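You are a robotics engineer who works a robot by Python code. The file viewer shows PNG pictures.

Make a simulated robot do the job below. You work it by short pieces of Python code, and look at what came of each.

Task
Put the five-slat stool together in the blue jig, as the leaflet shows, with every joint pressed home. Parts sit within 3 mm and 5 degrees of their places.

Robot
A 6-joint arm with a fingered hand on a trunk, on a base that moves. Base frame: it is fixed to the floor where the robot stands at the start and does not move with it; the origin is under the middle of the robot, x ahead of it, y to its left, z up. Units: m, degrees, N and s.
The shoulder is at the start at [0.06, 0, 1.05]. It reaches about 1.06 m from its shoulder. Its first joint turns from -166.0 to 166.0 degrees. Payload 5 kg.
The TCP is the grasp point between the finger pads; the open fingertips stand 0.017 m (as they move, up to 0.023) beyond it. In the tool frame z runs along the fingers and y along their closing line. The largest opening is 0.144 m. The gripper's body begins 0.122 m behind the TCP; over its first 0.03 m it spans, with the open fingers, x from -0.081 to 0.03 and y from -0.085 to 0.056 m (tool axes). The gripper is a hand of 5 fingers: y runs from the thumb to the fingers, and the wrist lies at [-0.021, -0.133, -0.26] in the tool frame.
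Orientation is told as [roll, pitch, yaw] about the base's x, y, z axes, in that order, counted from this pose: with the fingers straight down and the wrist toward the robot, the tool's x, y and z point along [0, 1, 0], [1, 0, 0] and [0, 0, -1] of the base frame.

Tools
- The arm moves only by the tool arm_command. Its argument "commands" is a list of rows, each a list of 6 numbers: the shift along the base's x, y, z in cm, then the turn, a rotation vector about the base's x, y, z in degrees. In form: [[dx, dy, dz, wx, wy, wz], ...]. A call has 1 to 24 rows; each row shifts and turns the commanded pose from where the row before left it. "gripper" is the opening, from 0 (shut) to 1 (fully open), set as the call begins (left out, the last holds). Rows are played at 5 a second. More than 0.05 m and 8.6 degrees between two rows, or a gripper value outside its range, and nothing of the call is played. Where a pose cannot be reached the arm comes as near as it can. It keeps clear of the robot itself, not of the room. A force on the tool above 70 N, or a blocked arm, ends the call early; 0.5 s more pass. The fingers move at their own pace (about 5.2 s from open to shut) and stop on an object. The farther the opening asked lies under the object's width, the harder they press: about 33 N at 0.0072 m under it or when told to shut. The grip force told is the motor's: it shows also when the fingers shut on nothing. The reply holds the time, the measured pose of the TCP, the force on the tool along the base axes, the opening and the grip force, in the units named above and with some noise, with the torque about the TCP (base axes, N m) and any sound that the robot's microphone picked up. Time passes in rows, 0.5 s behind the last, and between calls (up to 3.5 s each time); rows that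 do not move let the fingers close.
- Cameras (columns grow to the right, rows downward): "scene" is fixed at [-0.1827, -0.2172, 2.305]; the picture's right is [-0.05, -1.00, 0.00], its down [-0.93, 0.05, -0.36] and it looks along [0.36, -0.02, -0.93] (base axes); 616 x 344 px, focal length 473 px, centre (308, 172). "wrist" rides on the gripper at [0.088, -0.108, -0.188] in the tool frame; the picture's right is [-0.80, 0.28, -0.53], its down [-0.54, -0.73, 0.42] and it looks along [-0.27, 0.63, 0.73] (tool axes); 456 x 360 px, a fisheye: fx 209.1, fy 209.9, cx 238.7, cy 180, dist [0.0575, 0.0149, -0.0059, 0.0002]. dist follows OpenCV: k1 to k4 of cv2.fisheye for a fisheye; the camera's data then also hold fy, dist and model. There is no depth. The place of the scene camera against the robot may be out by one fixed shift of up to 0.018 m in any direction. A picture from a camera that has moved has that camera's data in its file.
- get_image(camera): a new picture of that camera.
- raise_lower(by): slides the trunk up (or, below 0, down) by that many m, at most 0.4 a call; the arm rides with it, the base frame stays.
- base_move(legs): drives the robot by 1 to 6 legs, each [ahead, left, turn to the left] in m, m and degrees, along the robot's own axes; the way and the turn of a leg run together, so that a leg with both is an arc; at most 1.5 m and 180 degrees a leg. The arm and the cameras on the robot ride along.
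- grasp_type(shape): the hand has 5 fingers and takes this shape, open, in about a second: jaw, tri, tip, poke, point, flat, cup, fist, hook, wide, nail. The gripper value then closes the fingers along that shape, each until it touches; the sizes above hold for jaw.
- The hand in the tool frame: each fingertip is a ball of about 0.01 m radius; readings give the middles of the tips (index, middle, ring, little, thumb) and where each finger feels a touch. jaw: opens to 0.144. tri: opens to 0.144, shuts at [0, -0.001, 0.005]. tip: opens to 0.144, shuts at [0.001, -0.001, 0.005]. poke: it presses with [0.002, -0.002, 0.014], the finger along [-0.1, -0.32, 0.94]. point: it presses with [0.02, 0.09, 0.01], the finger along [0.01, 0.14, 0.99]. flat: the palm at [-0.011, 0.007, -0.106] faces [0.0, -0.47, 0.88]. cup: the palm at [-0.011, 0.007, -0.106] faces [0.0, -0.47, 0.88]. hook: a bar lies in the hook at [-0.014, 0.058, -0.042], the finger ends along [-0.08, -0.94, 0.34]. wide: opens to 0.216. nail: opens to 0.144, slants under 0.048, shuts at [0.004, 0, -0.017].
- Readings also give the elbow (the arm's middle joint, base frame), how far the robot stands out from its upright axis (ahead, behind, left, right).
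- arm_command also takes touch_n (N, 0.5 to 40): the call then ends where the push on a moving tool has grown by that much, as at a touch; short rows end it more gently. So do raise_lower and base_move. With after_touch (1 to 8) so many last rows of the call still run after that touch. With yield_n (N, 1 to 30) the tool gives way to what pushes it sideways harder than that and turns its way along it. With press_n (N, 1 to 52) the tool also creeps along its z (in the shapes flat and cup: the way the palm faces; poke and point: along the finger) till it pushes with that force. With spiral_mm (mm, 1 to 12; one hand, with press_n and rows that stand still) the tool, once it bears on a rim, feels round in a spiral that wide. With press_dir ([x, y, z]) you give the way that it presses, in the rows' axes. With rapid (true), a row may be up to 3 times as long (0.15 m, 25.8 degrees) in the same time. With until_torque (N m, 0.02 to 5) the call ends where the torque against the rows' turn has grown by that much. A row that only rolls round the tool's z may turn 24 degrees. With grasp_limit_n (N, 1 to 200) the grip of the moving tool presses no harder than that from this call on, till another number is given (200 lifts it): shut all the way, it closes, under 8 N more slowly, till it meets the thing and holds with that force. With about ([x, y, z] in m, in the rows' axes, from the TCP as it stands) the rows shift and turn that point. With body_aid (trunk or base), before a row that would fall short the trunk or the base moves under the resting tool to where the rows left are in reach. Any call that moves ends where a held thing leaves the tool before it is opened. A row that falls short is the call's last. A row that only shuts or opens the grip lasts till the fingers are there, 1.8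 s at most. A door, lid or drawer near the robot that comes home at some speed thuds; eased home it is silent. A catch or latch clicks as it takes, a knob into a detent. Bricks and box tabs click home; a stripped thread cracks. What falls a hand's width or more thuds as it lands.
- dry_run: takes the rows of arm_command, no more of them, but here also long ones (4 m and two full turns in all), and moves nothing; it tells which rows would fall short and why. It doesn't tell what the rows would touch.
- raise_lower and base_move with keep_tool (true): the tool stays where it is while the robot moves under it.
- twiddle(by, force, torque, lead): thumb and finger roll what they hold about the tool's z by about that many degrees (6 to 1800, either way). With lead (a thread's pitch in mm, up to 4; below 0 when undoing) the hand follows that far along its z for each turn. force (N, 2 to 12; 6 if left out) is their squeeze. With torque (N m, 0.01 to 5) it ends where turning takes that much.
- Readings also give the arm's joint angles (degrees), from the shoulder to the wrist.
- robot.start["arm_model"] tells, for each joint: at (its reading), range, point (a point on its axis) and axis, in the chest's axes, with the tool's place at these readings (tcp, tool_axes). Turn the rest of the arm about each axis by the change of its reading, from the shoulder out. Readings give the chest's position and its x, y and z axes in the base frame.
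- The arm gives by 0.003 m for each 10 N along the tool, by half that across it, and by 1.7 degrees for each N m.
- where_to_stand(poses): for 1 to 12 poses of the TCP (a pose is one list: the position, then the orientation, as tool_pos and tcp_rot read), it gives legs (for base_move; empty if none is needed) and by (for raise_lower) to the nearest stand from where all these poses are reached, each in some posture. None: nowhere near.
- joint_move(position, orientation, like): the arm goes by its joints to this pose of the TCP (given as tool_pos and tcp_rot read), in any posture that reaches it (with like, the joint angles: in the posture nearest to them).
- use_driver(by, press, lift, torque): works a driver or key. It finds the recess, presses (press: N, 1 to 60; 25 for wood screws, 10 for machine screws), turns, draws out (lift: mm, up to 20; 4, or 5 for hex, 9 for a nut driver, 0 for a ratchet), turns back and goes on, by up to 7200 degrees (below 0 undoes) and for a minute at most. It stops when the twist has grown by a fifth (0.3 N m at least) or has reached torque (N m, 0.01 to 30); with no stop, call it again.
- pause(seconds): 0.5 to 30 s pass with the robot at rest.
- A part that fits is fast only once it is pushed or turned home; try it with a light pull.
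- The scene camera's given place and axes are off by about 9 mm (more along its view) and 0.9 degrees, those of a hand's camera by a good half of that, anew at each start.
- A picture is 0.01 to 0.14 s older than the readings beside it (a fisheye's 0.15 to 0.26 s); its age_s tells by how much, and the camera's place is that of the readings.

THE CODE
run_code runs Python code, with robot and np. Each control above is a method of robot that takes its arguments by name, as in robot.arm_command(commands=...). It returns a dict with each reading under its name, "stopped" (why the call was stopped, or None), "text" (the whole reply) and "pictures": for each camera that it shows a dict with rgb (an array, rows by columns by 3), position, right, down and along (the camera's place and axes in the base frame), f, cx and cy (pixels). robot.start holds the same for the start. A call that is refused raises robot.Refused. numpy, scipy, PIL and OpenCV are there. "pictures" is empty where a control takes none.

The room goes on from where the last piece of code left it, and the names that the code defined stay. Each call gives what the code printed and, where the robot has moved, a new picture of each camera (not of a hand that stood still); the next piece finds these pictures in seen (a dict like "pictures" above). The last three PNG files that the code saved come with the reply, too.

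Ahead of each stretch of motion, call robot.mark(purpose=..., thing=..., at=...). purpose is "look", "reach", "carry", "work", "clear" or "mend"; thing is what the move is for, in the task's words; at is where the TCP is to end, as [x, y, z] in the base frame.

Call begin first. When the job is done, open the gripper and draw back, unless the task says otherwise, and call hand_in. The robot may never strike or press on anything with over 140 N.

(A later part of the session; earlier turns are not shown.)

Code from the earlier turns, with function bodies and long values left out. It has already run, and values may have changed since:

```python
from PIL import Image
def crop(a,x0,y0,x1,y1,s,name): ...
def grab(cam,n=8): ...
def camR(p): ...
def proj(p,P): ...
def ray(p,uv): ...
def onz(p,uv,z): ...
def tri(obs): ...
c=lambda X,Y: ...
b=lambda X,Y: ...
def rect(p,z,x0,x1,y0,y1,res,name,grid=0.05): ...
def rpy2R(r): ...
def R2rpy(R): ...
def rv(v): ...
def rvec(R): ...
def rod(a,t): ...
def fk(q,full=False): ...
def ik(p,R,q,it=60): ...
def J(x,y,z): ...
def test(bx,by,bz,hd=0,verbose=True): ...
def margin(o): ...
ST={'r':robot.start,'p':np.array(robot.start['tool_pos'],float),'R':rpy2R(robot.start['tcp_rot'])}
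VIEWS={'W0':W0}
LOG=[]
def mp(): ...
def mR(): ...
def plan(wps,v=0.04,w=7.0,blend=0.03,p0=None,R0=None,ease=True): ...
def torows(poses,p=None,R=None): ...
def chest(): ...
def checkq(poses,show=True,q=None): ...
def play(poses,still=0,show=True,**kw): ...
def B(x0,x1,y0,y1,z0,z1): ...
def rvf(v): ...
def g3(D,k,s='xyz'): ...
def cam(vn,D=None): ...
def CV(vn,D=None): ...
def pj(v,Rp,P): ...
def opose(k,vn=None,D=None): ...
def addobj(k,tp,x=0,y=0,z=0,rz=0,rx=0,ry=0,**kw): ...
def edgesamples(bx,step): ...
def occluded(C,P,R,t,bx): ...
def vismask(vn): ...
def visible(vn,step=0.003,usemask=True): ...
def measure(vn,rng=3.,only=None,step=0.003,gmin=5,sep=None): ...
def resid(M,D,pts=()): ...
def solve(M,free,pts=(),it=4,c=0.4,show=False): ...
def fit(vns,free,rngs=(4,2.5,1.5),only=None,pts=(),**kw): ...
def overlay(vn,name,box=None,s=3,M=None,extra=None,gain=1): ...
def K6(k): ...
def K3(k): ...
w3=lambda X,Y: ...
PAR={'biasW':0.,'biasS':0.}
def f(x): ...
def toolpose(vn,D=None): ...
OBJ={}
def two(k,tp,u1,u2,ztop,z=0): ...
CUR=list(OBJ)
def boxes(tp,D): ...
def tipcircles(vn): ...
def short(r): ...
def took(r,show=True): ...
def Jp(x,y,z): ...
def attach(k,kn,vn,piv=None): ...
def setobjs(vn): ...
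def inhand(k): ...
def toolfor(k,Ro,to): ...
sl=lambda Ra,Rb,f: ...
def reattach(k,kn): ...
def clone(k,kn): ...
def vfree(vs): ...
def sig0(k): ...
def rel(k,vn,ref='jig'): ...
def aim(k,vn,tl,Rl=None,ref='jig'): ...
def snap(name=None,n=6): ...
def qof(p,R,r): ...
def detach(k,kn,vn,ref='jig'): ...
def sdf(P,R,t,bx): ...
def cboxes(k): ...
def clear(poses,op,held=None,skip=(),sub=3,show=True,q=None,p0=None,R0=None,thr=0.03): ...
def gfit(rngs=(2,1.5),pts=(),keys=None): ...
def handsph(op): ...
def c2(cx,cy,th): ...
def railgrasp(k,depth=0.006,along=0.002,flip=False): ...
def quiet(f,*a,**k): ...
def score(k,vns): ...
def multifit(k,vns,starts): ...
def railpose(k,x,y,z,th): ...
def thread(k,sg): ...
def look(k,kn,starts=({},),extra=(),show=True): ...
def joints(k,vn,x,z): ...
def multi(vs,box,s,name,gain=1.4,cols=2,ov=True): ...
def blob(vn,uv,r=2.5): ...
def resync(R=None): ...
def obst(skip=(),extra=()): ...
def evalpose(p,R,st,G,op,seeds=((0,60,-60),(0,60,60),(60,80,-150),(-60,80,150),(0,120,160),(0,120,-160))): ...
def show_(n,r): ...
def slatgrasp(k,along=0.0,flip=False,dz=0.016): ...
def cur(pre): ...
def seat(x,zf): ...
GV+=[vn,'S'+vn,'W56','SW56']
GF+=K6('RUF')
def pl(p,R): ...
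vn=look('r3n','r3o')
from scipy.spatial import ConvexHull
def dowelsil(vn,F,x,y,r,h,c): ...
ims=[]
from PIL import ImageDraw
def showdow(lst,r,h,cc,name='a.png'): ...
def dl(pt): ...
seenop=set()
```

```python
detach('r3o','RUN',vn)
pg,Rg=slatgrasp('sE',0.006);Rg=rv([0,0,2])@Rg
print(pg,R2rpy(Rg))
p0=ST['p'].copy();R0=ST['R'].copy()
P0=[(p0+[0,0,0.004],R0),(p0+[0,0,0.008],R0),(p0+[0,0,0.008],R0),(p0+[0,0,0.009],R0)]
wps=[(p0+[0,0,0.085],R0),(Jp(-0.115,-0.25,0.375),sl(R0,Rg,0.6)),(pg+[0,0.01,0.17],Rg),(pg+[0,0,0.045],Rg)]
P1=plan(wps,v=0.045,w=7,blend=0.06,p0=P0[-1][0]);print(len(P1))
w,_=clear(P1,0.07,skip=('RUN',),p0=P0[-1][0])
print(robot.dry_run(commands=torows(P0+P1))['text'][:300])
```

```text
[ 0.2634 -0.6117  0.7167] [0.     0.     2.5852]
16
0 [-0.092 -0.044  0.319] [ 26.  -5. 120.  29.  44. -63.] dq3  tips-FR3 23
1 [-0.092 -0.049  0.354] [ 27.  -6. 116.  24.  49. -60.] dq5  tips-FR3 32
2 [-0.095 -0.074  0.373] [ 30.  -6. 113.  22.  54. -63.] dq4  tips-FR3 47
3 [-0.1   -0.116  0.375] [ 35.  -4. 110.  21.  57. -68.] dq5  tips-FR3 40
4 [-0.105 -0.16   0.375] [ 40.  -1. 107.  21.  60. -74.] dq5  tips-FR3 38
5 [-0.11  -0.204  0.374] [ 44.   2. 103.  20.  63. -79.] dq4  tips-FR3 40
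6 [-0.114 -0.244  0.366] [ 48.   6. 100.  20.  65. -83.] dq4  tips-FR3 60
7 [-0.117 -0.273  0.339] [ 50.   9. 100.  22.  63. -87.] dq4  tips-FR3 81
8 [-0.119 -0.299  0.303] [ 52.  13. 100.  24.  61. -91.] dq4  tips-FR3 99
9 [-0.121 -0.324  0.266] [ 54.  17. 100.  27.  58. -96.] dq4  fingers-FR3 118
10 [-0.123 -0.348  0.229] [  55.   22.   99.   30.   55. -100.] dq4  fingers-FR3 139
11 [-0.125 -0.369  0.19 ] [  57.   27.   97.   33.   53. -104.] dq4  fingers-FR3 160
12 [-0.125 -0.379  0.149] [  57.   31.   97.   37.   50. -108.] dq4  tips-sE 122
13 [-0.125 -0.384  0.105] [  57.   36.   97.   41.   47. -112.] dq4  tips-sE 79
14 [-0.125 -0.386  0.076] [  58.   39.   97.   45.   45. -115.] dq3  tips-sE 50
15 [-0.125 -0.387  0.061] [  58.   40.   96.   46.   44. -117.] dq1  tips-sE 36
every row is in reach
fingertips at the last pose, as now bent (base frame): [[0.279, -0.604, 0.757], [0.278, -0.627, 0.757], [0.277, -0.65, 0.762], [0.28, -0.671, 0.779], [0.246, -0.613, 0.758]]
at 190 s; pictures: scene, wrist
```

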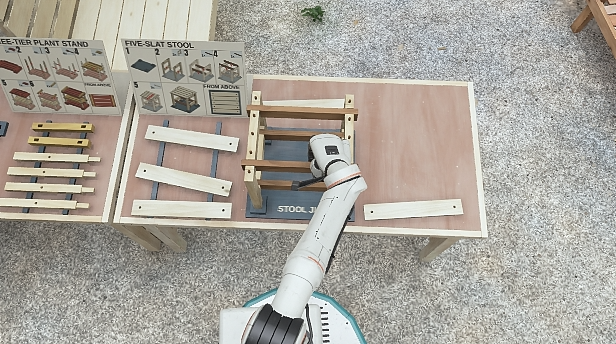

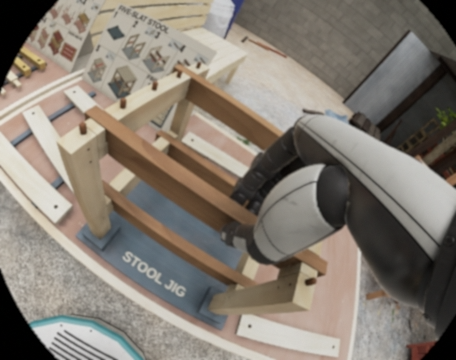

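```python
robot.mark(purpose='clear',thing='second upper rail',at=[float(x) for x in P0[-1][0]])
r=play(P0[:2]+P0[3:],gripper=0.5)
robot.mark(purpose='reach',thing='first slat',at=[float(x) for x in pg])
r=play(P1)
vn=snap()
clone('sE','sE2');setobjs(vn)
M=fit([vn,'S'+vn],K3('sE2')+K6(vn),(4,2.5,1.5))
print(rel('sE2',vn),rel('sE',vn))
overlay(vn,'a.png',(30,50,380,340),4,M,gain=1.3)
```

```text
clock: 190.8 | tool_pos: [0.3291, -0.2728, 1.0003] | tcp_rot: [8.3, -2.9, 1.5] | contact_force: [-0.6, 0.0, -0.1] | torque: [0.0, 0.03, 0.02] | opening: 0.0374 | finger_force: 0.0 | fingertips: [[0.008, 0.0317, 0.0057], [-0.0157, 0.029, 0.0059], [-0.039, 0.0256, -0.0005], [-0.0598, 0.0275, -0.0172], [-0.0001, -0.0305, 0.0038]] | joint angles: [26.1, -3.3, 0.0, 121.1, 32.1, 41.7, -65.5]
clock: 195.3 | tool_pos: [0.2643, -0.6114, 0.7613] | tcp_rot: [0.3, 0.2, 2.4] | contact_force: [-0.5, 0.2, -0.1] | torque: [-0.01, 0.0, 0.0] | opening: 0.07 | finger_force: 0.0 | fingertips: [[0.0081, 0.0464, 0.0062], [-0.0157, 0.0469, 0.0065], [-0.0391, 0.0467, -0.0002], [-0.0602, 0.0491, -0.017], [0.0006, -0.0472, 0.0035]] | joint angles: [57.3, 40.4, 0.0, 96.3, 46.1, 44.1, -116.4]
view W65 track err mm [ 0.2  0.6 -0.6] deg [ 0.33  0.22 -0.23]
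n 3226 med|r| 0.129
sE2.x 263.3±0.2; sE2.y -617.5±0.2; sE2.rz 0.57±0.08; W65.x 0.8±0.2; W65.y -0.5±0.1; W65.z -1.4±0.2; W65.rx -0.10±0.05; W65.ry -0.07±0.04; W65.rz -0.03±0.04
(array([-0.1242, -0.393 ,  0.    ]), array([0.    , 0.    , 5.7431])) (array([-0.124 , -0.3931,  0.    ]), array([0.    , 0.    , 5.7627]))
at 195 s; pictures: scene, wrist, a.png
```

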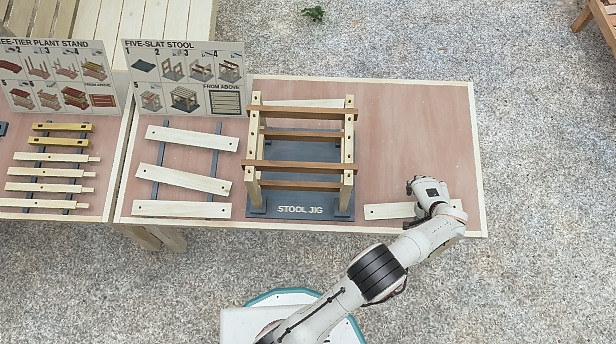

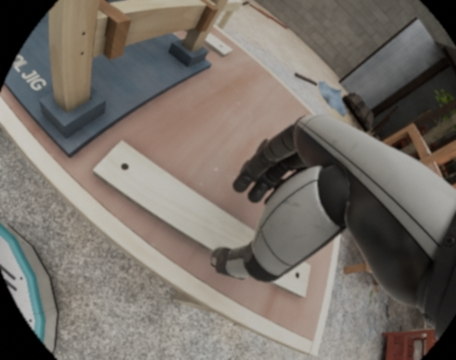

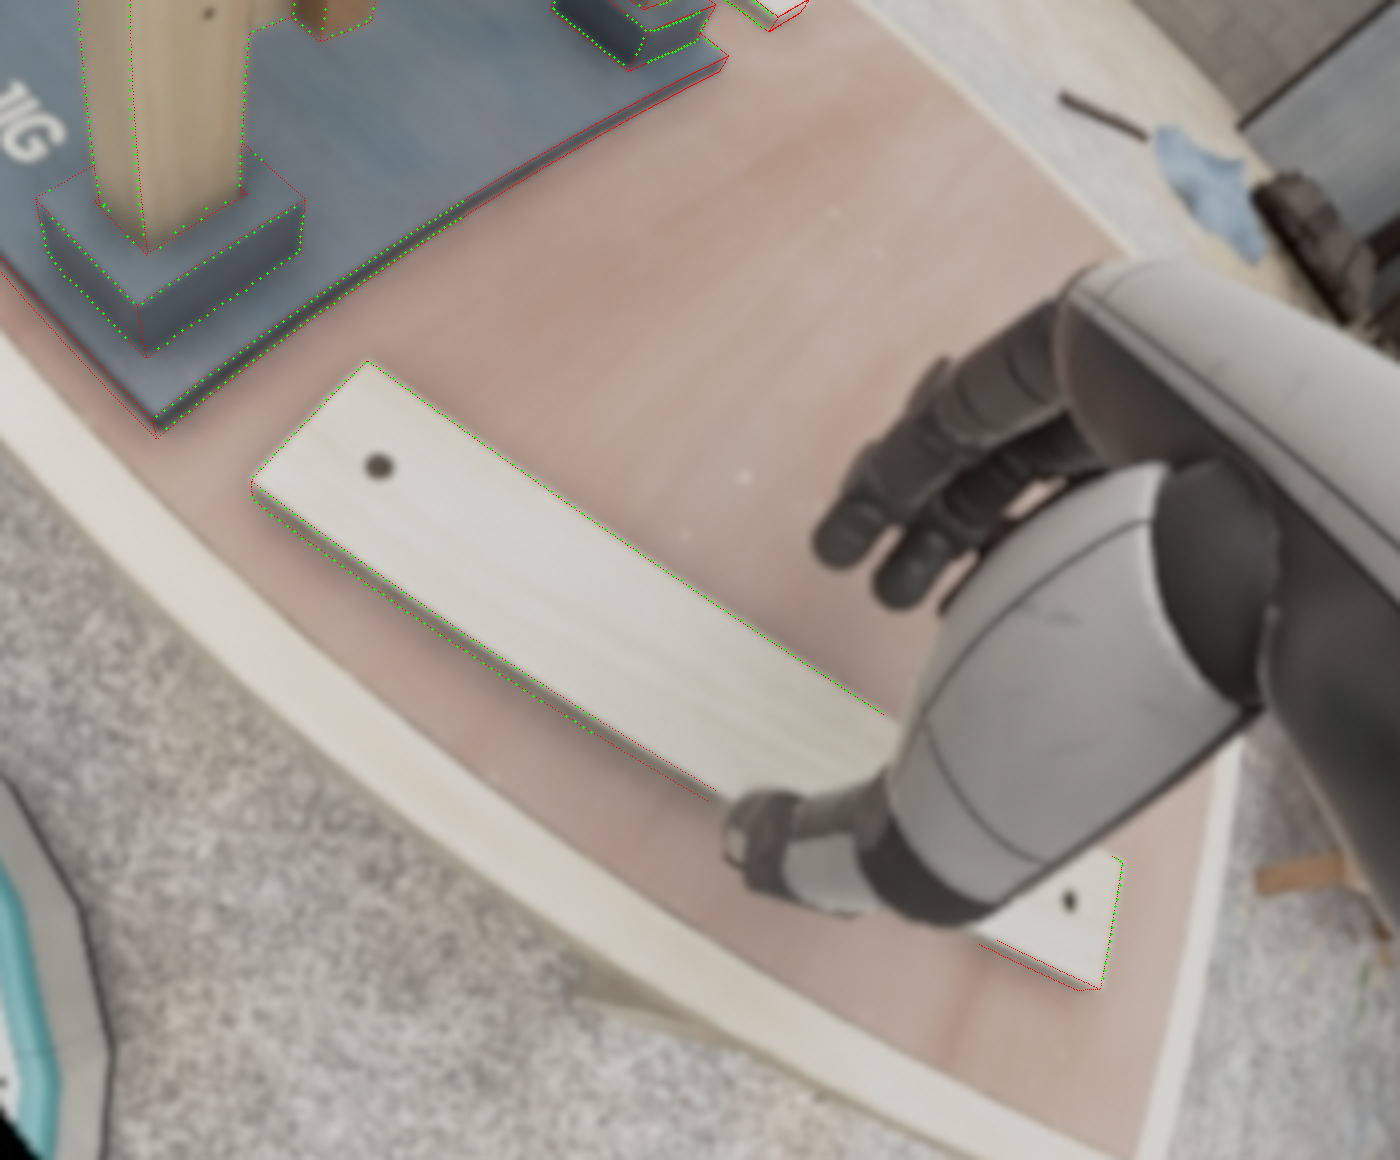

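```python
def holes(k,vn,rs=(4.5,3.5)):
    R,t=opose(k,vn);cv=CV(vn);out=[]
    for s,rr in zip((1,-1),rs):
        X=t+R@[0,s*PAR['sy'],PAR['s.t']];uv=blob(vn,proj(cv,X),rr);d=ray(cv,uv);n=R[:,2]
        Y=cv['position']+d*((X-cv['position'])@n)/(d@n);out.append(Y);print(' hole',s,(R.T@(Y-t)*1e3).round(1))
    return out
holes('sE2',vn)
Rm,pm=toolpose(vn);print(pm,ST['p'])
pg2=slatgrasp('sE2',0.006,dz=0.0158)[0]
pc=ST['p']+(pg2-pm)
r=play(plan([(pc,None)],v=0.006),touch_n=3)
vn=snap();M=fit([vn,'S'+vn],K6(vn),(4,2.5,1.5));print(toolpose(vn)[1][2]-PAR['tz'])
```

```text
hole 1 [  0.  144.7  12.4]
 hole -1 [  -0.  -144.8   12.4]
[ 0.2644 -0.6115  0.7597] [ 0.2634 -0.6117  0.7617]
clock: 197.6 | tool_pos: [0.262, -0.6109, 0.7194] | tcp_rot: [0.4, 0.2, 2.4] | contact_force: [0.6, -0.8, 0.2] | torque: [0.02, 0.0, -0.01] | opening: 0.07 | finger_force: 0.1 | fingertips: [[0.0081, 0.0464, 0.0062], [-0.0157, 0.0469, 0.0065], [-0.0391, 0.0467, -0.0002], [-0.0602, 0.0491, -0.017], [0.0006, -0.0472, 0.0035]] | joint angles: [57.5, 44.9, 0.0, 95.6, 51.0, 42.0, -121.3]
view W66 track err mm [-0.3  0.2  0.5] deg [ 0.34  0.22 -0.21]
n 3252 med|r| 0.127
W66.x 0.7±0.1; W66.y 0.2±0.1; W66.z 1.2±0.2; W66.rx -0.02±0.05; W66.ry -0.06±0.04; W66.rz 0.01±0.04
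0.01948117439326824
at 198 s; pictures: scene, wrist
```

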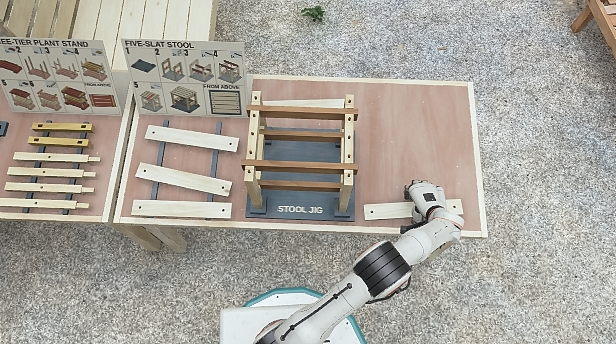

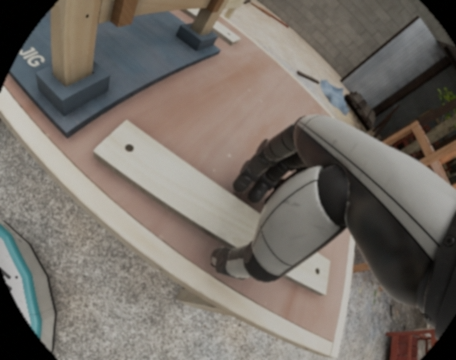

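```python
r=play(plan([(ST['p']+[0.0005,0,-0.0045],None)],v=0.0015,ease=False),still=2,touch_n=2.5)
vn=snap();M=fit([vn,'S'+vn],K6(vn),(4,2.5,1.5));print(toolpose(vn)[1][2]-PAR['tz'])
overlay(vn,'a.png',(180,150,290,290),8,None,gain=1.5)
```

```text
clock: 199.1 | tool_pos: [0.2636, -0.6119, 0.7173] | tcp_rot: [0.3, 0.0, 2.4] | contact_force: [-0.6, -0.2, 0.9] | torque: [-0.01, -0.05, -0.05] | opening: 0.0701 | finger_force: 0.1 | fingertips: [[0.0081, 0.0464, 0.0062], [-0.0157, 0.0469, 0.0065], [-0.0391, 0.0467, -0.0002], [-0.0602, 0.0491, -0.017], [0.0006, -0.0472, 0.0035]] | touch: [-, [-0.0112, 0.0441, 0.0177], -, -, -] | joint angles: [57.5, 45.2, 0.0, 95.6, 51.5, 41.9, -121.8] | stopped in row 5: the force on the tool changed by as much as was asked; the commanded pose now lies on the row's line, as far along as the tool got
view W67 track err mm [-1.1 -0.3 -0. ] deg [-0.03  0.02 -0.02]
n 3286 med|r| 0.128
W67.x -0.0±0.1; W67.y 0.9±0.1; W67.z 0.1±0.2; W67.rx 0.00±0.05; W67.ry -0.02±0.04; W67.rz -0.04±0.04
0.016649908273856928
at 199 s; pictures: scene, wrist, a.png
```

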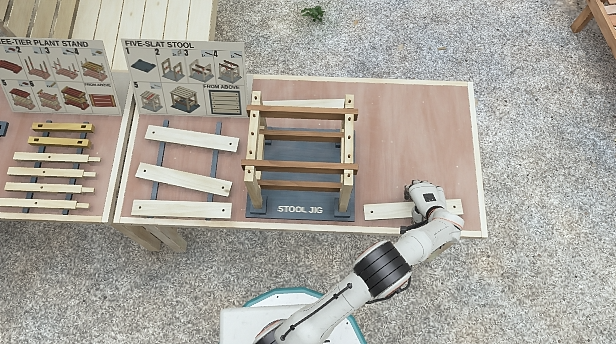

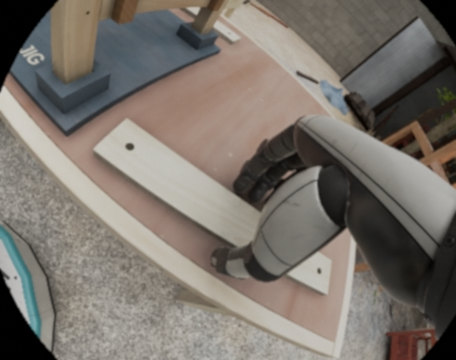

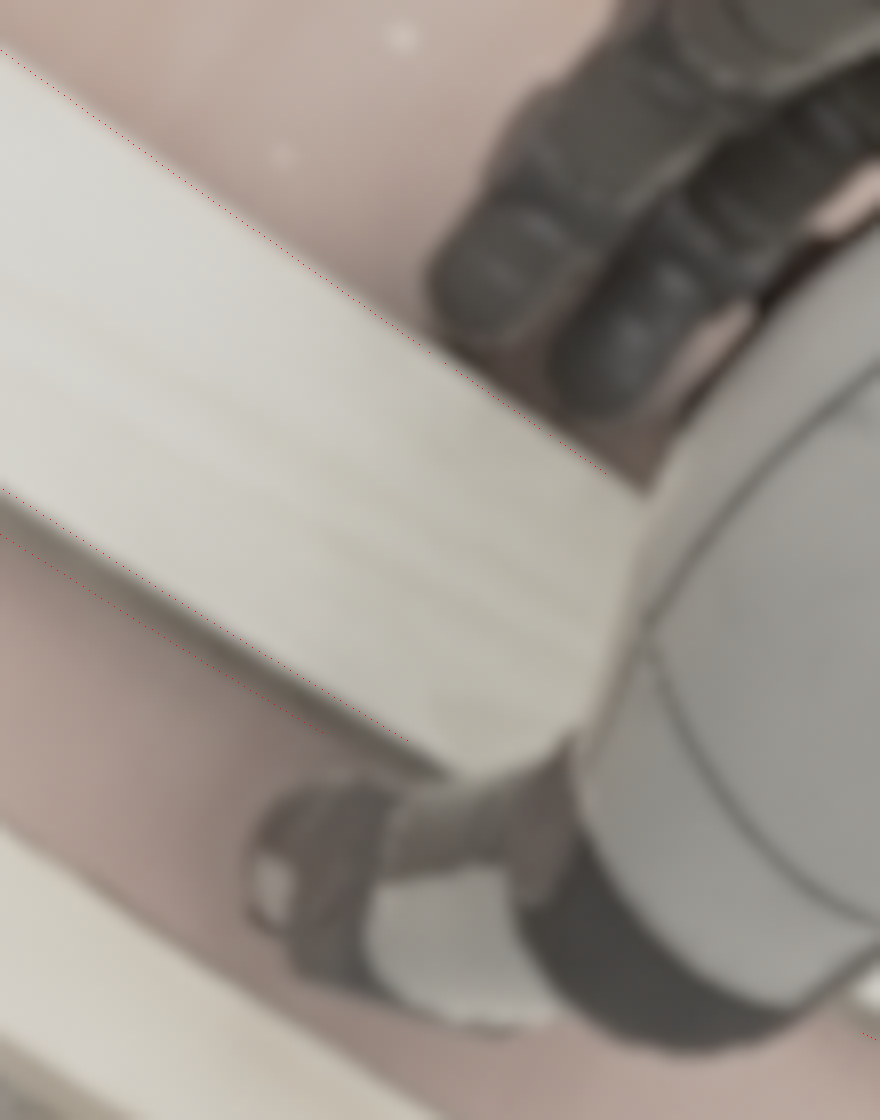

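```python
resync(Rg)
r=play([],still=2,gripper=0.0)
vn=snap();clone('sE2','sE3');setobjs(vn);multifit('sE3',[vn,'S'+vn],[{},{'rz':2},{'rz':4},{'rz':-2},{'rz':-4},{'rz':6}])
M=fit([vn,'S'+vn],K6('sE3')+K6(vn),(4,2.5,1.5));print(rel('sE3',vn))
overlay(vn,'a.png',(70,100,350,320),5,M,gain=1.3)
```

```text
cmd [ 0.2623 -0.6122  0.717 ] meas [ 0.2636 -0.6119  0.7173]
clock: 200.8 | tool_pos: [0.2636, -0.6121, 0.7177] | tcp_rot: [0.2, 0.1, 2.5] | contact_force: [0.7, -0.4, 2.1] | mean force: [0.19, 0.03, 1.23] | torque: [-0.11, -0.03, 0.01] | opening: 0.046 | finger_force: 33.0 | fingertips: [[0.0092, 0.0355, 0.0066], [-0.0152, 0.0352, 0.0061], [-0.0394, 0.0311, -0.0001], [-0.0607, 0.0323, -0.0175], [0.0001, -0.036, 0.0035]] | touch: [[0.0091, 0.0283, 0.0058], [-0.0145, 0.0273, 0.0058], [-0.0387, 0.0252, 0.0047], -, [0.0006, -0.0282, 0.0065]] | joint angles: [57.5, 45.1, 0.0, 95.5, 51.2, 41.9, -121.7]
view W68 track err mm [ 0.2 -0.1  0.7] deg [ 0.17  0.12 -0.1 ]
best 194.7 {}
n 3243 med|r| 0.128
sE3.x 262.1±0.3; sE3.y -617.8±0.5; sE3.z 0.5±0.5; sE3.rx 0.02±0.25; sE3.ry 0.16±0.38; sE3.rz -0.04±0.13; W68.x -0.1±0.2; W68.y 1.1±0.2; W68.z 0.3±0.4; W68.rx 0.01±0.08; W68.ry -0.01±0.05; W68.rz 0.01±0.05
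(array([-0.1254, -0.3934,  0.0005]), array([0.0152, 0.1619, 5.1348]))
at 201 s; pictures: scene, wrist, a.png
```

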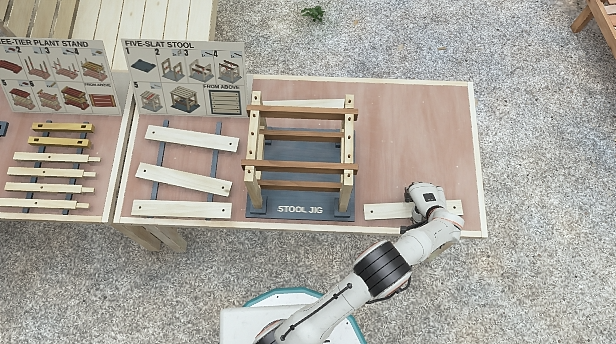

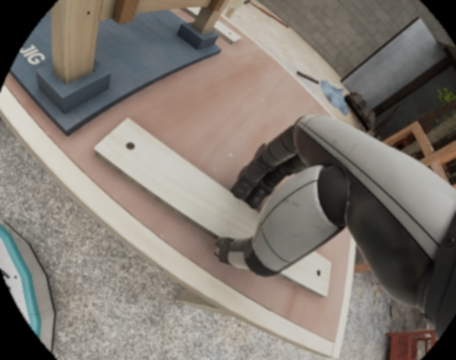

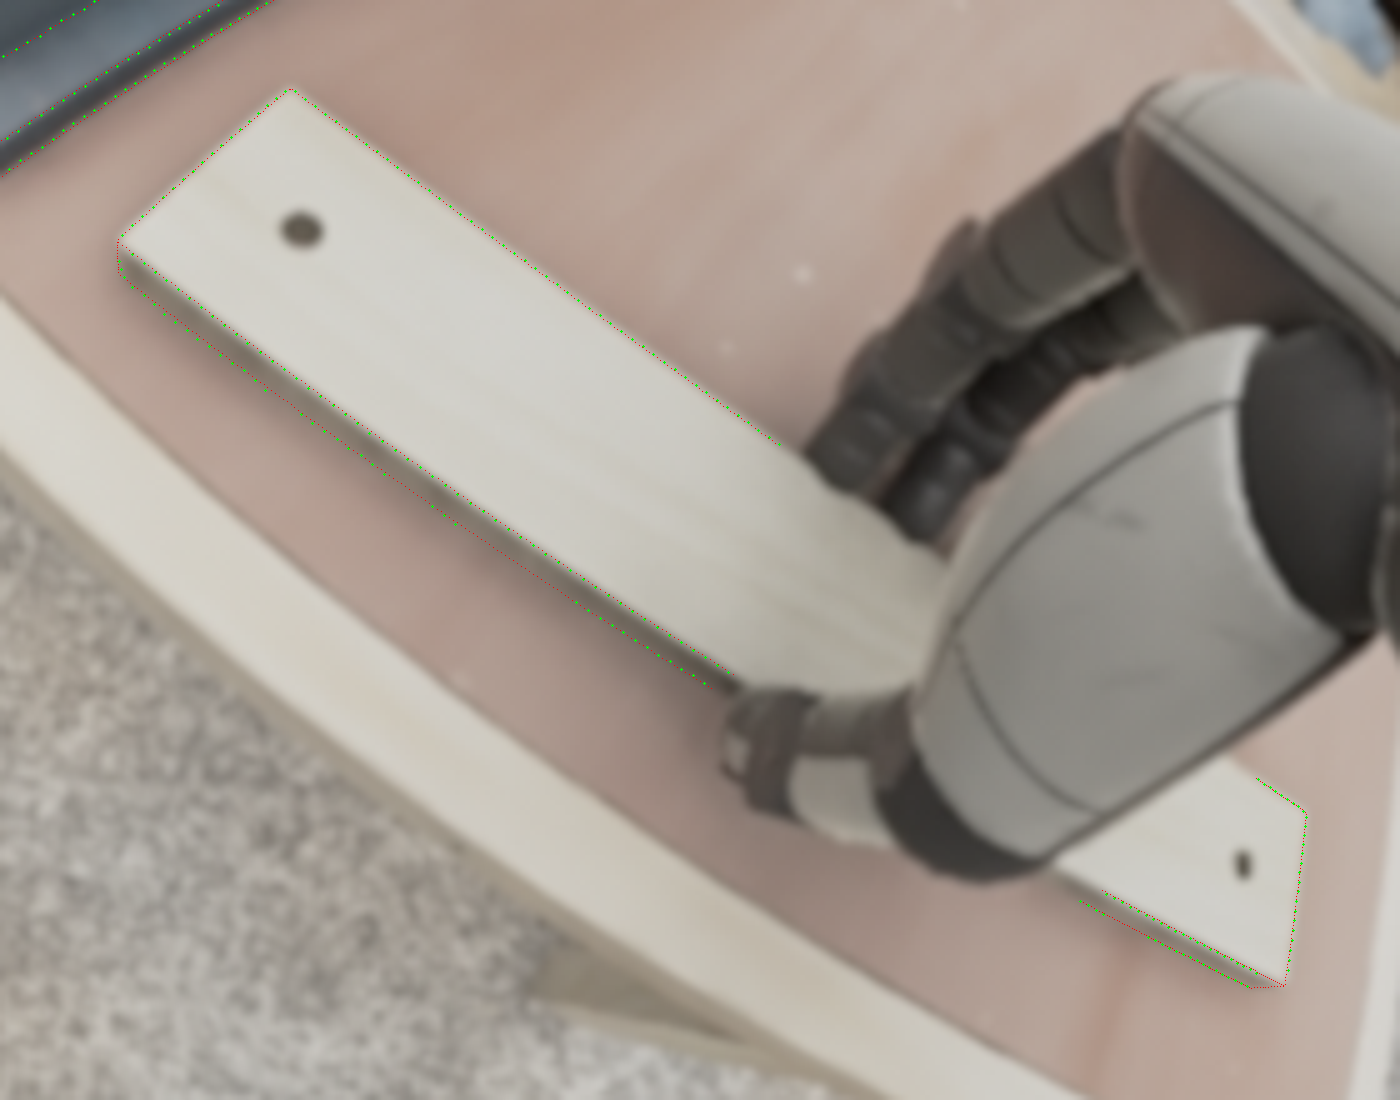

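```python
attach('sE3','sEh',vn,piv=[0,0.006,0.011])
tsl,Rsl=seat(-0.122,PAR['f.H']);print(tsl,rvec(Rsl))
robot.mark(purpose='carry',thing='first slat',at=[float(x) for x in railpose('sEh',*tsl,0)[0]])
r=play(plan([(ST['p']+[0,0,0.04],None)],v=0.01))
vn=look('sEh','sEi',starts=[{},{'ry':2},{'ry':-2},{'ry':4},{'ry':-4},{'rz':2},{'rz':-2}]);holes('sEi',vn)
```

```text
[-0.1222 -0.      0.3113] [ 0.      0.     -0.2788]
clock: 202.2 | tool_pos: [0.2625, -0.6109, 0.7564] | tcp_rot: [0.1, 0.1, 2.4] | contact_force: [-0.9, 0.3, 0.9] | torque: [-0.04, 0.0, -0.02] | opening: 0.0238 | finger_force: 0.1 | fingertips: [[0.0076, 0.0211, 0.0055], [-0.0161, 0.022, 0.0048], [-0.0389, 0.0241, 0.0004], [-0.0605, 0.0281, -0.0174], [0.0005, -0.0158, 0.0018]] | joint angles: [57.4, 40.8, 0.0, 96.4, 46.8, 43.9, -117.2] | stopped in row 6: the held thing left the tool; the commanded pose is now the measured one
view W69 track err mm [ 0.1 -0.8 -0.4] deg [ 0.07  0.05 -0.02]
best 27.5 {'ry': 2}
n 2982 med|r| 0.137
sEi.x 5.9±0.7; sEi.y 1.2±0.5; sEi.z 4.8±0.6; sEi.rx -1.79±1.08; sEi.ry -1.55±0.35; sEi.rz 2.16±0.23; W69.x 0.0±0.2; W69.y 0.9±0.2; W69.z -0.3±0.3; W69.rx -0.01±0.07; W69.ry 0.00±0.04; W69.rz -0.05±0.04
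in jig mm [-124.4 -386.6   39.4] deg [-1.43 -1.69  2.81]
 end 1 [-131.5 -242.    35.6]
 end -1 [-117.4 -531.2   43.1]
 hole 1 [ -4.  141.5  12.4]
code66:7: RuntimeWarning: invalid value encountered in divide
  uv=np.array([(w*(xx+.5)).sum(),(w*(yy+.5)).sum()])/w.sum()
Traceback (most recent call last):
  File "code104", line 5, in <module>
    vn=look('sEh','sEi',starts=[{},{'ry':2},{'ry':-2},{'ry':4},{'ry':-4},{'rz':2},{'rz':-2}]);holes('sEi',vn)
                                                                                              ~~~~~^^^^^^^^^^
  File "code101", line 4, in holes
    X=t+R@[0,s*PAR['sy'],PAR['s.t']];uv=blob(vn,proj(cv,X),rr);d=ray(cv,uv);n=R[:,2]
                                        ~~~~^^^^^^^^^^^^^^^^^^
  File "code66", line 5, in blob
    x0,y0=int(uv[0]),int(uv[1]);n=int(r)+3;yy,xx=np.mgrid[y0-n:y0+n+1,x0-n:x0+n+1];p=a[yy,xx];d=np.hypot(xx+.5-uv[0],yy+.5-uv[1])
          ~~~^^^^^^^
ValueError: cannot convert float NaN to integer
at 203 s; pictures: scene, wrist, a.png
```

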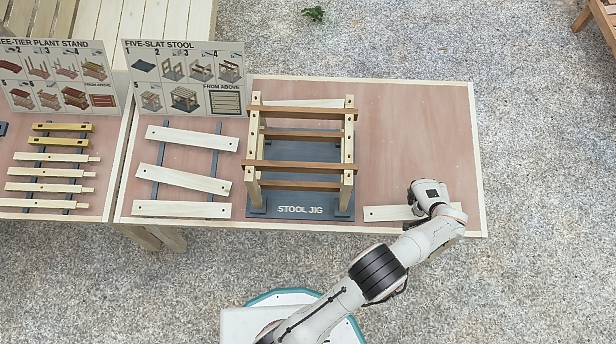

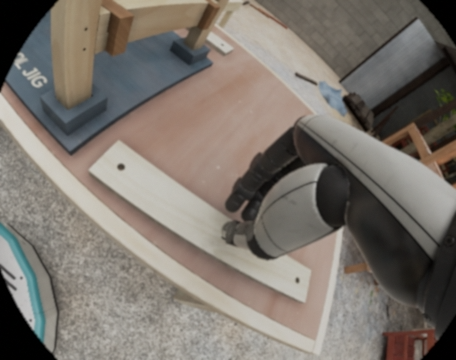

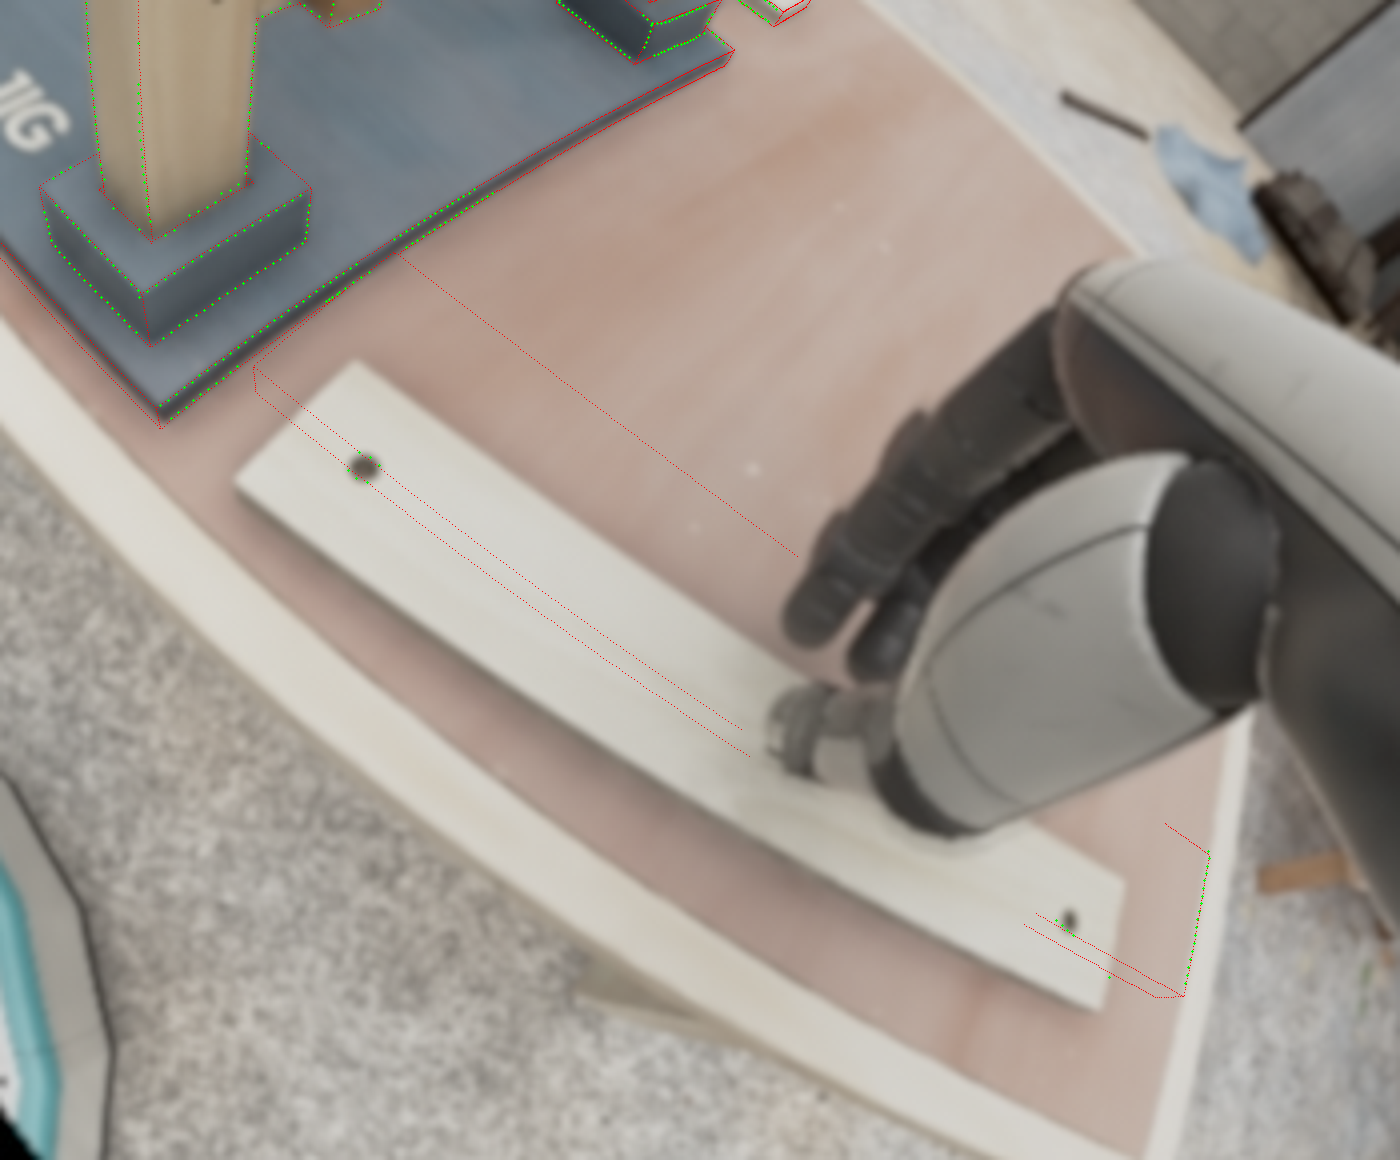

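```python
CUR[CUR.index('sEi')]='sE2';clone('sE2','sE4');setobjs(vn)
base={c:PAR[c] for c in K6('sE4')};best=None
for dx in(-0.004,-0.008,-0.012):
    for rz in(-2,0,2):
        PAR.update(base);PAR['sE4.x']+=dx;PAR['sE4.rz']+=rz
        quiet(fit,[vn,'S'+vn],K3('sE4'),(4,2.5,1.5),only=['sE4']);sc=score('sE4',[vn,'S'+vn])
        if best is None or sc>best[0]: best=(sc,{c:PAR[c] for c in K6('sE4')})
PAR.update(best[1]);M=fit([vn,'S'+vn],K3('sE4')+K6(vn),(2.5,1.5));print(rel('sE4',vn));holes('sE4',vn)
robot.mark(purpose='mend',thing='first slat',at=[float(x) for x in slatgrasp('sE4',0.003)[0]])
r=took(robot.grasp_type(shape='tri'))
```

```text
n 3136 med|r| 0.132
sE4.x 254.1±0.3; sE4.y -615.0±0.2; sE4.rz -0.27±0.10; W69.x 0.1±0.2; W69.y 0.9±0.1; W69.z -0.6±0.2; W69.rx 0.05±0.05; W69.ry -0.02±0.04; W69.rz -0.04±0.04
(array([-0.1335, -0.3913,  0.    ]), array([0.    , 0.    , 4.9084]))
 hole 1 [  0.1 144.9  12.4]
 hole -1 [  -0.1 -144.7   12.4]
clock: 203.6 | tool_pos: [0.2625, -0.611, 0.7562] | tcp_rot: [0.2, 0.1, 2.4] | contact_force: [-0.4, 0.5, -0.6] | torque: [-0.01, 0.0, -0.02] | opening: 0.1352 | finger_force: 0.0 | fingertips: [[0.0118, 0.0728, 0.0078], [-0.0129, 0.0808, 0.0064], [-0.0354, -0.0114, -0.076], [-0.0508, -0.0127, -0.0838], [-0.0002, -0.0789, 0.004]] | joint angles: [57.4, 40.9, 0.0, 96.4, 46.8, 43.9, -117.2]
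at 204 s; pictures: scene, wrist
```

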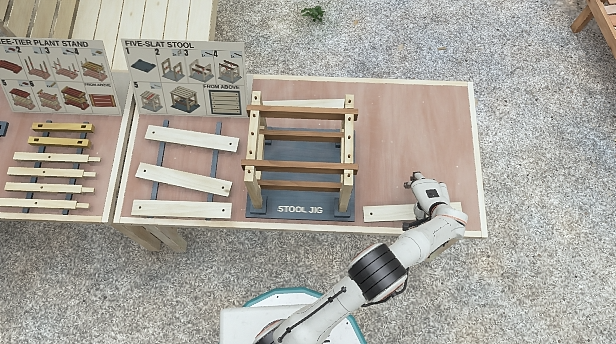

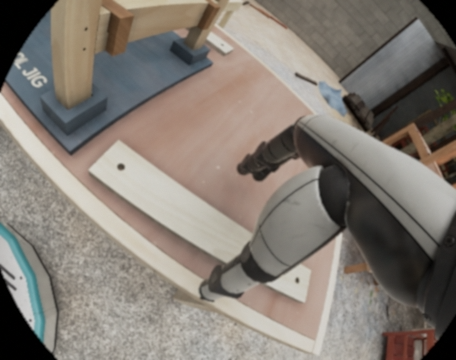

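```python
resync(Rg)
pg,Rg=slatgrasp('sE4',0.002,dz=0.0135);Rg=rv([0,0,1.5])@rpy2R([0,-2.3,PAR['sE4.rz']])
P=plan([(pg+[0,0,0.02],Rg),(pg,Rg)],v=0.004,w=0.8,blend=0.004);print(len(P))
r=play(P,gripper=0.47,touch_n=3)
vn=snap();M=fit([vn,'S'+vn],K6(vn),(4,2.5,1.5))
def tipsin(k,vn):
    R,t=opose(k,vn);Rt,pt=toolpose(vn)
    for i in(0,1,4): print(' tip',i,((R.T@(pt+Rt@np.array(ST['r']['fingertips'][i])-t))*1e3).round(1))
tipsin('sE4',vn)
```

```text
cmd [ 0.2639 -0.6114  0.7577] meas [ 0.2625 -0.611   0.7562]
13
clock: 206.9 | tool_pos: [0.2526, -0.6136, 0.7195] | tcp_rot: [0.4, -1.9, 1.3] | contact_force: [-0.1, -0.4, 0.1] | torque: [0.01, 0.01, 0.0] | opening: 0.067 | finger_force: 0.1 | fingertips: [[0.0119, 0.0434, 0.0063], [-0.0118, 0.0443, 0.006], [-0.0357, -0.0102, -0.0787], [-0.0521, -0.0125, -0.0875], [0.0001, -0.046, 0.0046]] | touch: [-, -, -, -, [0.0057, -0.0512, 0.0168]] | joint angles: [59.2, 44.4, 0.0, 97.8, 55.8, 42.6, -126.7] | stopped in row 12: the force on the tool changed by as much as was asked; the commanded pose now lies on the row's line, as far along as the tool got
view W70 track err mm [-0.2 -0.4 -0.1] deg [-0.01  0.03 -0.06]
n 3276 med|r| 0.132
W70.x 0.2±0.1; W70.y 0.8±0.2; W70.z -0.5±0.2; W70.rx 0.03±0.05; W70.ry -0.00±0.04; W70.rz -0.01±0.04
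 tip 0 [41.7 14.9 13.4]
 tip 1 [43.2 -8.8 13.6]
 tip 4 [-47.4   0.7  12.1]
at 207 s; pictures: scene, wrist
```

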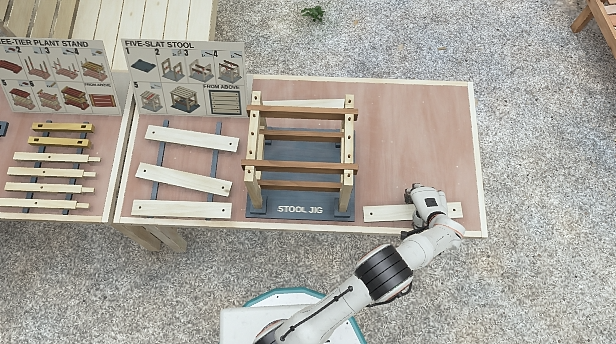

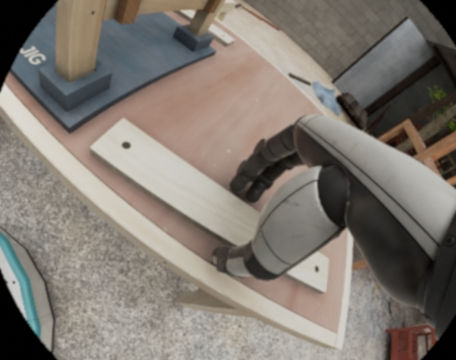

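```python
for i,nm in((4,'thumb'),(0,'index'),(1,'middle')):
    print(nm);rows=[]
    for l in LOG:
        if l.get('touch') and l['touch'][i] is not None:
            d=(np.array(l['touch'][i])-np.array(l['fingertips'][i]))*1e3
            rows.append((l['clock'],l['opening'],d))
    for c,o,d in rows: print('  ',c,o,d.round(1))
```

```text
thumb
   17.4 0.0404 [-0.1  7.   0.3]
   19.2 0.0383 [-0.1  6.6 -2. ]
   24.5 0.0391 [ 0.9  7.9 -0.3]
   25.8 0.0391 [ 1.   8.9 -0.4]
   27.9 0.04 [-0.1  9.6 -0.5]
   29.4 0.0399 [-0.3  8.1 -0.1]
   30.9 0.0383 [0.1 7.9 0.9]
   32.0 0.0387 [-1.1  8.2  0.1]
   32.7 0.0385 [-0.1  9.3  0.5]
   43.8 0.0418 [0.3 6.1 1.3]
   48.1 0.0405 [-1.8  8.1 -0.2]
   48.8 0.0407 [ 0.3  8.7 -0.1]
   51.1 0.0403 [ 0.9  7.  -0.4]
   52.3 0.0397 [-0.5  7.7  1. ]
   63.3 0.0153 [-1.5  8.2  0.1]
   68.4 0.0144 [-1.9  7.6 -0.2]
   72.7 0.0149 [1.3 8.2 0.3]
   73.7 0.0149 [1.1 8.1 0.3]
   75.8 0.0146 [ 0.2  7.2 -1.3]
   76.9 0.0145 [ 0.6  6.6 -1.3]
   78.9 0.014 [0.3 8.4 0.3]
   80.3 0.0146 [ 0.7  6.2 -0.3]
   81.4 0.0146 [-1.2  7.5 -0.6]
   82.3 0.0138 [-0.8  7.5  1.2]
   91.9 0.0117 [-1.4  7.3  0.6]
   92.9 0.0108 [-2.   8.1  0. ]
   93.9 0.0108 [ 0.6  7.7 -0.3]
   103.7 0.0136 [-0.3  8.5  0.1]
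   108.9 0.0117 [-1.5  8.3  0. ]
   113.6 0.0123 [-0.9  7.2 -0.2]
   115.7 0.0119 [-0.7  6.6 -0.3]
   116.9 0.0122 [-1.2  7.1 -0.1]
   118.0 0.0121 [-0.3  7.2 -0.7]
   120.0 0.012 [-1.3  7.   0.3]
   131.4 0.0 [0.  1.6 7.7]
   137.3 0.0138 [-2.3  7.3  1.2]
   138.2 0.0138 [-1.8  6.7  1. ]
   138.9 0.0138 [-1.1  6.5  1.6]
   140.0 0.0139 [-0.7  7.5  0.7]
   151.4 0.0165 [-1.5  8.6 -1. ]
   155.4 0.0157 [-1.7  8.3  0.8]
   157.3 0.0161 [-1.1  8.5  0.4]
   159.5 0.0161 [-0.2  6.5  0.3]
   160.2 0.0169 [-2.2  5.5  0.6]
   169.6 0.0142 [-0.9  7.   1.7]
   172.2 0.0127 [-0.7  8.6 -0.7]
   176.3 0.0122 [-1.5  8.   0.9]
   182.8 0.0122 [-2.   8.5 -0.1]
   185.5 0.0121 [-2.1  7.5 -0.4]
   188.5 0.0121 [-1.9  7.9  0. ]
   189.7 0.0123 [-0.8  7.9 -0.3]
   200.8 0.046 [0.5 7.8 3. ]
   206.9 0.067 [ 5.6 -5.2 12.2]
index
   17.4 0.0404 [ 0.9 -7.  -0.2]
   19.2 0.0383 [ 0.3 -7.   1.8]
   24.5 0.0391 [-0.3 -7.2  1.8]
   25.8 0.0391 [ 0.9 -7.3  0.9]
   27.9 0.04 [ 0.8 -7.9 -0.4]
   29.4 0.0399 [-0.8 -6.9  0.4]
   30.9 0.0383 [ 1.  -6.5  2.5]
   32.0 0.0387 [ 1.2 -7.1 -1.4]
   32.7 0.0385 [ 0.  -6.3  0.9]
   43.8 0.0418 [ 0.5 -6.5 -0.2]
   48.1 0.0405 [ 0.5 -6.3 -1.2]
   48.8 0.0407 [-0.2 -6.4 -0.9]
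   51.1 0.0403 [-0.1 -6.5  0. ]
   52.3 0.0397 [ 0.  -7.1 -0.7]
   63.3 0.0153 [ 0.4 -5.8 -0.9]
   68.4 0.0144 [ 0.  -5.5 -0.6]
   72.7 0.0149 [ 0.2 -7.   1.4]
   73.7 0.0149 [ 1.2 -7.  -0.1]
   75.8 0.0146 [ 0.2 -7.4 -0.4]
   76.9 0.0145 [-0.3 -7.4  0.4]
   78.9 0.014 [-0.5 -7.2 -0.1]
   80.3 0.0146 [ 0.5 -6.9 -1.2]
   81.4 0.0146 [-0.1 -6.8 -0.3]
   82.3 0.0138 [ 1.1 -6.8 -0.8]
   91.9 0.0117 [ 0.4 -6.9 -0.8]
   92.9 0.0108 [-0.9 -7.2  0.3]
   93.9 0.0108 [-0.7 -6.8  0.2]
   103.7 0.0136 [ 0.3 -6.7  1. ]
   108.9 0.0117 [ 0.8 -6.3  0.7]
   113.6 0.0123 [ 0.3 -6.6  0.2]
   115.7 0.0119 [ 0.5 -5.5 -1.3]
   116.9 0.0122 [-0.5 -5.5 -1.1]
   118.0 0.0121 [ 0.6 -4.8 -0.5]
   120.0 0.012 [ 1.7 -7.5  0. ]
   127.0 0.0 [-1.7  1.4 10.3]
   131.4 0.0 [-2.8  0.7 10.2]
   137.3 0.0138 [ 1.6 -6.5  0.4]
   138.2 0.0138 [ 0.9 -5.6  0.9]
   138.9 0.0138 [ 0.2 -6.1  0.8]
   140.0 0.0139 [ 0.7 -6.9  1. ]
   151.4 0.0165 [ 0.7 -8.1  0. ]
   155.4 0.0157 [ 0.  -6.   0.1]
   157.3 0.0161 [ 1.  -6.5  0.2]
   159.5 0.0161 [ 0.8 -7.8 -0.7]
   160.2 0.0169 [ 1.4 -5.4 -0.4]
   169.6 0.0142 [ 0.  -5.2 -0.9]
   172.2 0.0127 [ 1.9 -7.1 -1.3]
   176.3 0.0122 [ 1.1 -7.2 -0.9]
   182.8 0.0122 [ 1.5 -5.6  1.2]
   185.5 0.0121 [ 1.1 -6.6  0.1]
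   188.5 0.0121 [ 0.3 -6.6  0.6]
   189.7 0.0123 [ 1.7 -5.7 -0.5]
   200.8 0.046 [-0.1 -7.2 -0.8]
middle
   17.4 0.0404 [-1.  -8.7  0.4]
   19.2 0.0383 [ 1.8 -7.4 -0.6]
   24.5 0.0391 [-0.6 -7.2  0.4]
   25.8 0.0391 [-0.5 -6.5  0.5]
   27.9 0.04 [ 0.6 -6.4  0.2]
   29.4 0.0399 [-0.1 -6.9  0.6]
   30.9 0.0383 [ 0.1 -7.7 -0.4]
   32.0 0.0387 [ 0.2 -7.1  0.1]
   32.7 0.0385 [ 0.8 -8.2  0.1]
   43.8 0.0418 [ 0.2 -7.6  0.7]
   48.1 0.0405 [ 0.3 -7.4 -0.5]
   48.8 0.0407 [ 0.1 -7.5 -0.2]
   51.1 0.0403 [ 0.6 -8.9 -0.2]
   52.3 0.0397 [-0.8 -7.7  0.6]
   53.8 0.0609 [  1.8  39.5 -72.2]
   63.3 0.0153 [ 0.2 -8.5  0. ]
   68.4 0.0144 [ 0.6 -7.5 -0.7]
   72.7 0.0149 [-0.4 -8.  -0.1]
   73.7 0.0149 [ 0.4 -7.6 -0.3]
   75.8 0.0146 [ 1.3 -7.2  0.1]
   76.9 0.0145 [-0.2 -6.4 -0.5]
   78.9 0.014 [ 0.5 -7.3  0.1]
   80.3 0.0146 [ 0.5 -8.2  0.2]
   81.4 0.0146 [-0.1 -7.2 -0.2]
   82.3 0.0138 [ 0.4 -7.6 -0.4]
   91.9 0.0117 [-0.3 -5.7 -0.7]
   92.9 0.0108 [-0.2 -6.6  0.2]
   93.9 0.0108 [-0.2 -7.3 -0.2]
   103.7 0.0136 [ 1.1 -8.2 -0.1]
   108.9 0.0117 [ 0.4 -7.4 -0.2]
   113.6 0.0123 [ 0.6 -6.5  0.1]
   115.7 0.0119 [ 0.4 -7.4  0. ]
   116.9 0.0122 [ 0.6 -7.6 -0.6]
   118.0 0.0121 [ 0.4 -6.8 -0.4]
   120.0 0.012 [ 1.1 -6.8  0.1]
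   127.0 0.0 [ 2.9 -5.3  8.1]
   131.4 0.0 [ 5.9 -4.8  9.2]
   137.3 0.0138 [ 1.5 -8.6 -1.1]
   138.2 0.0138 [ 1.3 -8.3 -0.7]
   138.9 0.0138 [ 0.6 -8.1 -0.6]
   140.0 0.0139 [ 1.2 -8.6 -0.1]
   151.4 0.0165 [ 1.7 -6.8 -0.8]
   155.4 0.0157 [ 1.  -8.  -0.5]
   157.3 0.0161 [ 0.1 -6.7 -0.1]
   159.5 0.0161 [ 1.8 -7.1 -1.4]
   160.2 0.0169 [ 1.1 -6.7 -1.2]
   169.6 0.0142 [ 1.6 -8.7 -0.4]
   172.2 0.0127 [ 1.2 -6.   0.8]
   176.3 0.0122 [ 1.  -7.3 -0.2]
   182.8 0.0122 [ 1.  -7.2 -1. ]
   185.5 0.0121 [ 0.9 -7.3 -1.5]
   188.5 0.0121 [ 0.1 -7.3  1.2]
   189.7 0.0123 [ 0.8 -7.3  0.1]
   199.1 0.0701 [ 4.5 -2.8 11.2]
   200.8 0.046 [ 0.7 -7.9 -0.3]
at 207 s; pictures: none, as the robot has not moved
```

```python
resync(mR())
Rg=rv([0,0,1.0])@rpy2R([0.3,-1.0,PAR['sE4.rz']])
r=play(plan([(ST['p']+[0.0015,0,-0.0032],Rg)],v=0.002,w=0.6,ease=False),still=2)
f=r['mean force'][2]
assert 1.5<f<12,f
r=play([],still=2,gripper=0.0,grasp_limit_n=22)
vn=snap();clone('sE4','sE5');setobjs(vn);multifit('sE5',[vn,'S'+vn],[{},{'rz':2},{'rz':4},{'rz':-2},{'rz':-4}])
M=fit([vn,'S'+vn],K6('sE5')+K6(vn),(4,2.5,1.5));print(rel('sE5',vn));tipsin('sE5',vn)
```

```text
cmd [ 0.2528 -0.6131  0.7192] meas [ 0.2526 -0.6136  0.7195]
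clock: 207.9 | tool_pos: [0.2543, -0.6143, 0.7178] | tcp_rot: [0.1, -1.0, 0.6] | contact_force: [-0.5, 0.0, 5.8] | mean force: [-0.99, 0.37, 5.77] | torque: [0.07, 0.31, 0.03] | opening: 0.0674 | finger_force: 0.2 | fingertips: [[0.0119, 0.0434, 0.0063], [-0.0118, 0.0443, 0.006], [-0.0357, -0.0102, -0.0787], [-0.0521, -0.0125, -0.0875], [0.0001, -0.046, 0.0046]] | touch: [-, -, -, -, [0.0056, -0.0521, 0.0167]] | joint angles: [58.5, 44.3, 0.0, 97.7, 55.3, 41.1, -124.7]
clock: 209.8 | tool_pos: [0.2539, -0.6144, 0.7179] | tcp_rot: [-0.1, -1.1, 0.7] | contact_force: [-2.3, -0.2, 6.2] | mean force: [-2.12, 0.19, 5.79] | torque: [0.03, 0.15, 0.04] | opening: 0.0481 | finger_force: 22.2 | fingertips: [[0.0119, 0.0332, 0.0049], [-0.0133, 0.0323, 0.0048], [-0.0353, -0.0093, -0.088], [-0.0516, -0.0084, -0.0965], [0.0, -0.0388, 0.0039]] | touch: [[0.0118, 0.0255, 0.0068], [-0.0122, 0.0252, 0.0074], -, -, [0.0002, -0.0326, 0.0069]] | joint angles: [58.6, 44.3, 0.0, 97.8, 55.6, 41.2, -125.3]
view W71 track err mm [-0.7 -1.5  2. ] deg [-0.38 -0.16 -0.06]
best 193.2 {'rz': 4}
n 3229 med|r| 0.143
sE5.x 249.7±0.4; sE5.y -615.3±0.5; sE5.z 0.2±0.5; sE5.rx -0.01±0.27; sE5.ry -0.16±0.41; sE5.rz -0.22±0.14; W71.x -1.2±0.2; W71.y 0.6±0.2; W71.z 0.6±0.4; W71.rx 0.14±0.08; W71.ry 0.11±0.04; W71.rz 0.11±0.05
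(array([-0.1379, -0.392 ,  0.0002]), array([ 0.0001, -0.163 ,  4.9589]))
 tip 0 [35.7 13.8 13.3]
 tip 1 [ 35.3 -11.4  13.3]
 tip 4 [-36.1   0.6  13.2]
at 210 s; pictures: scene, wrist
```

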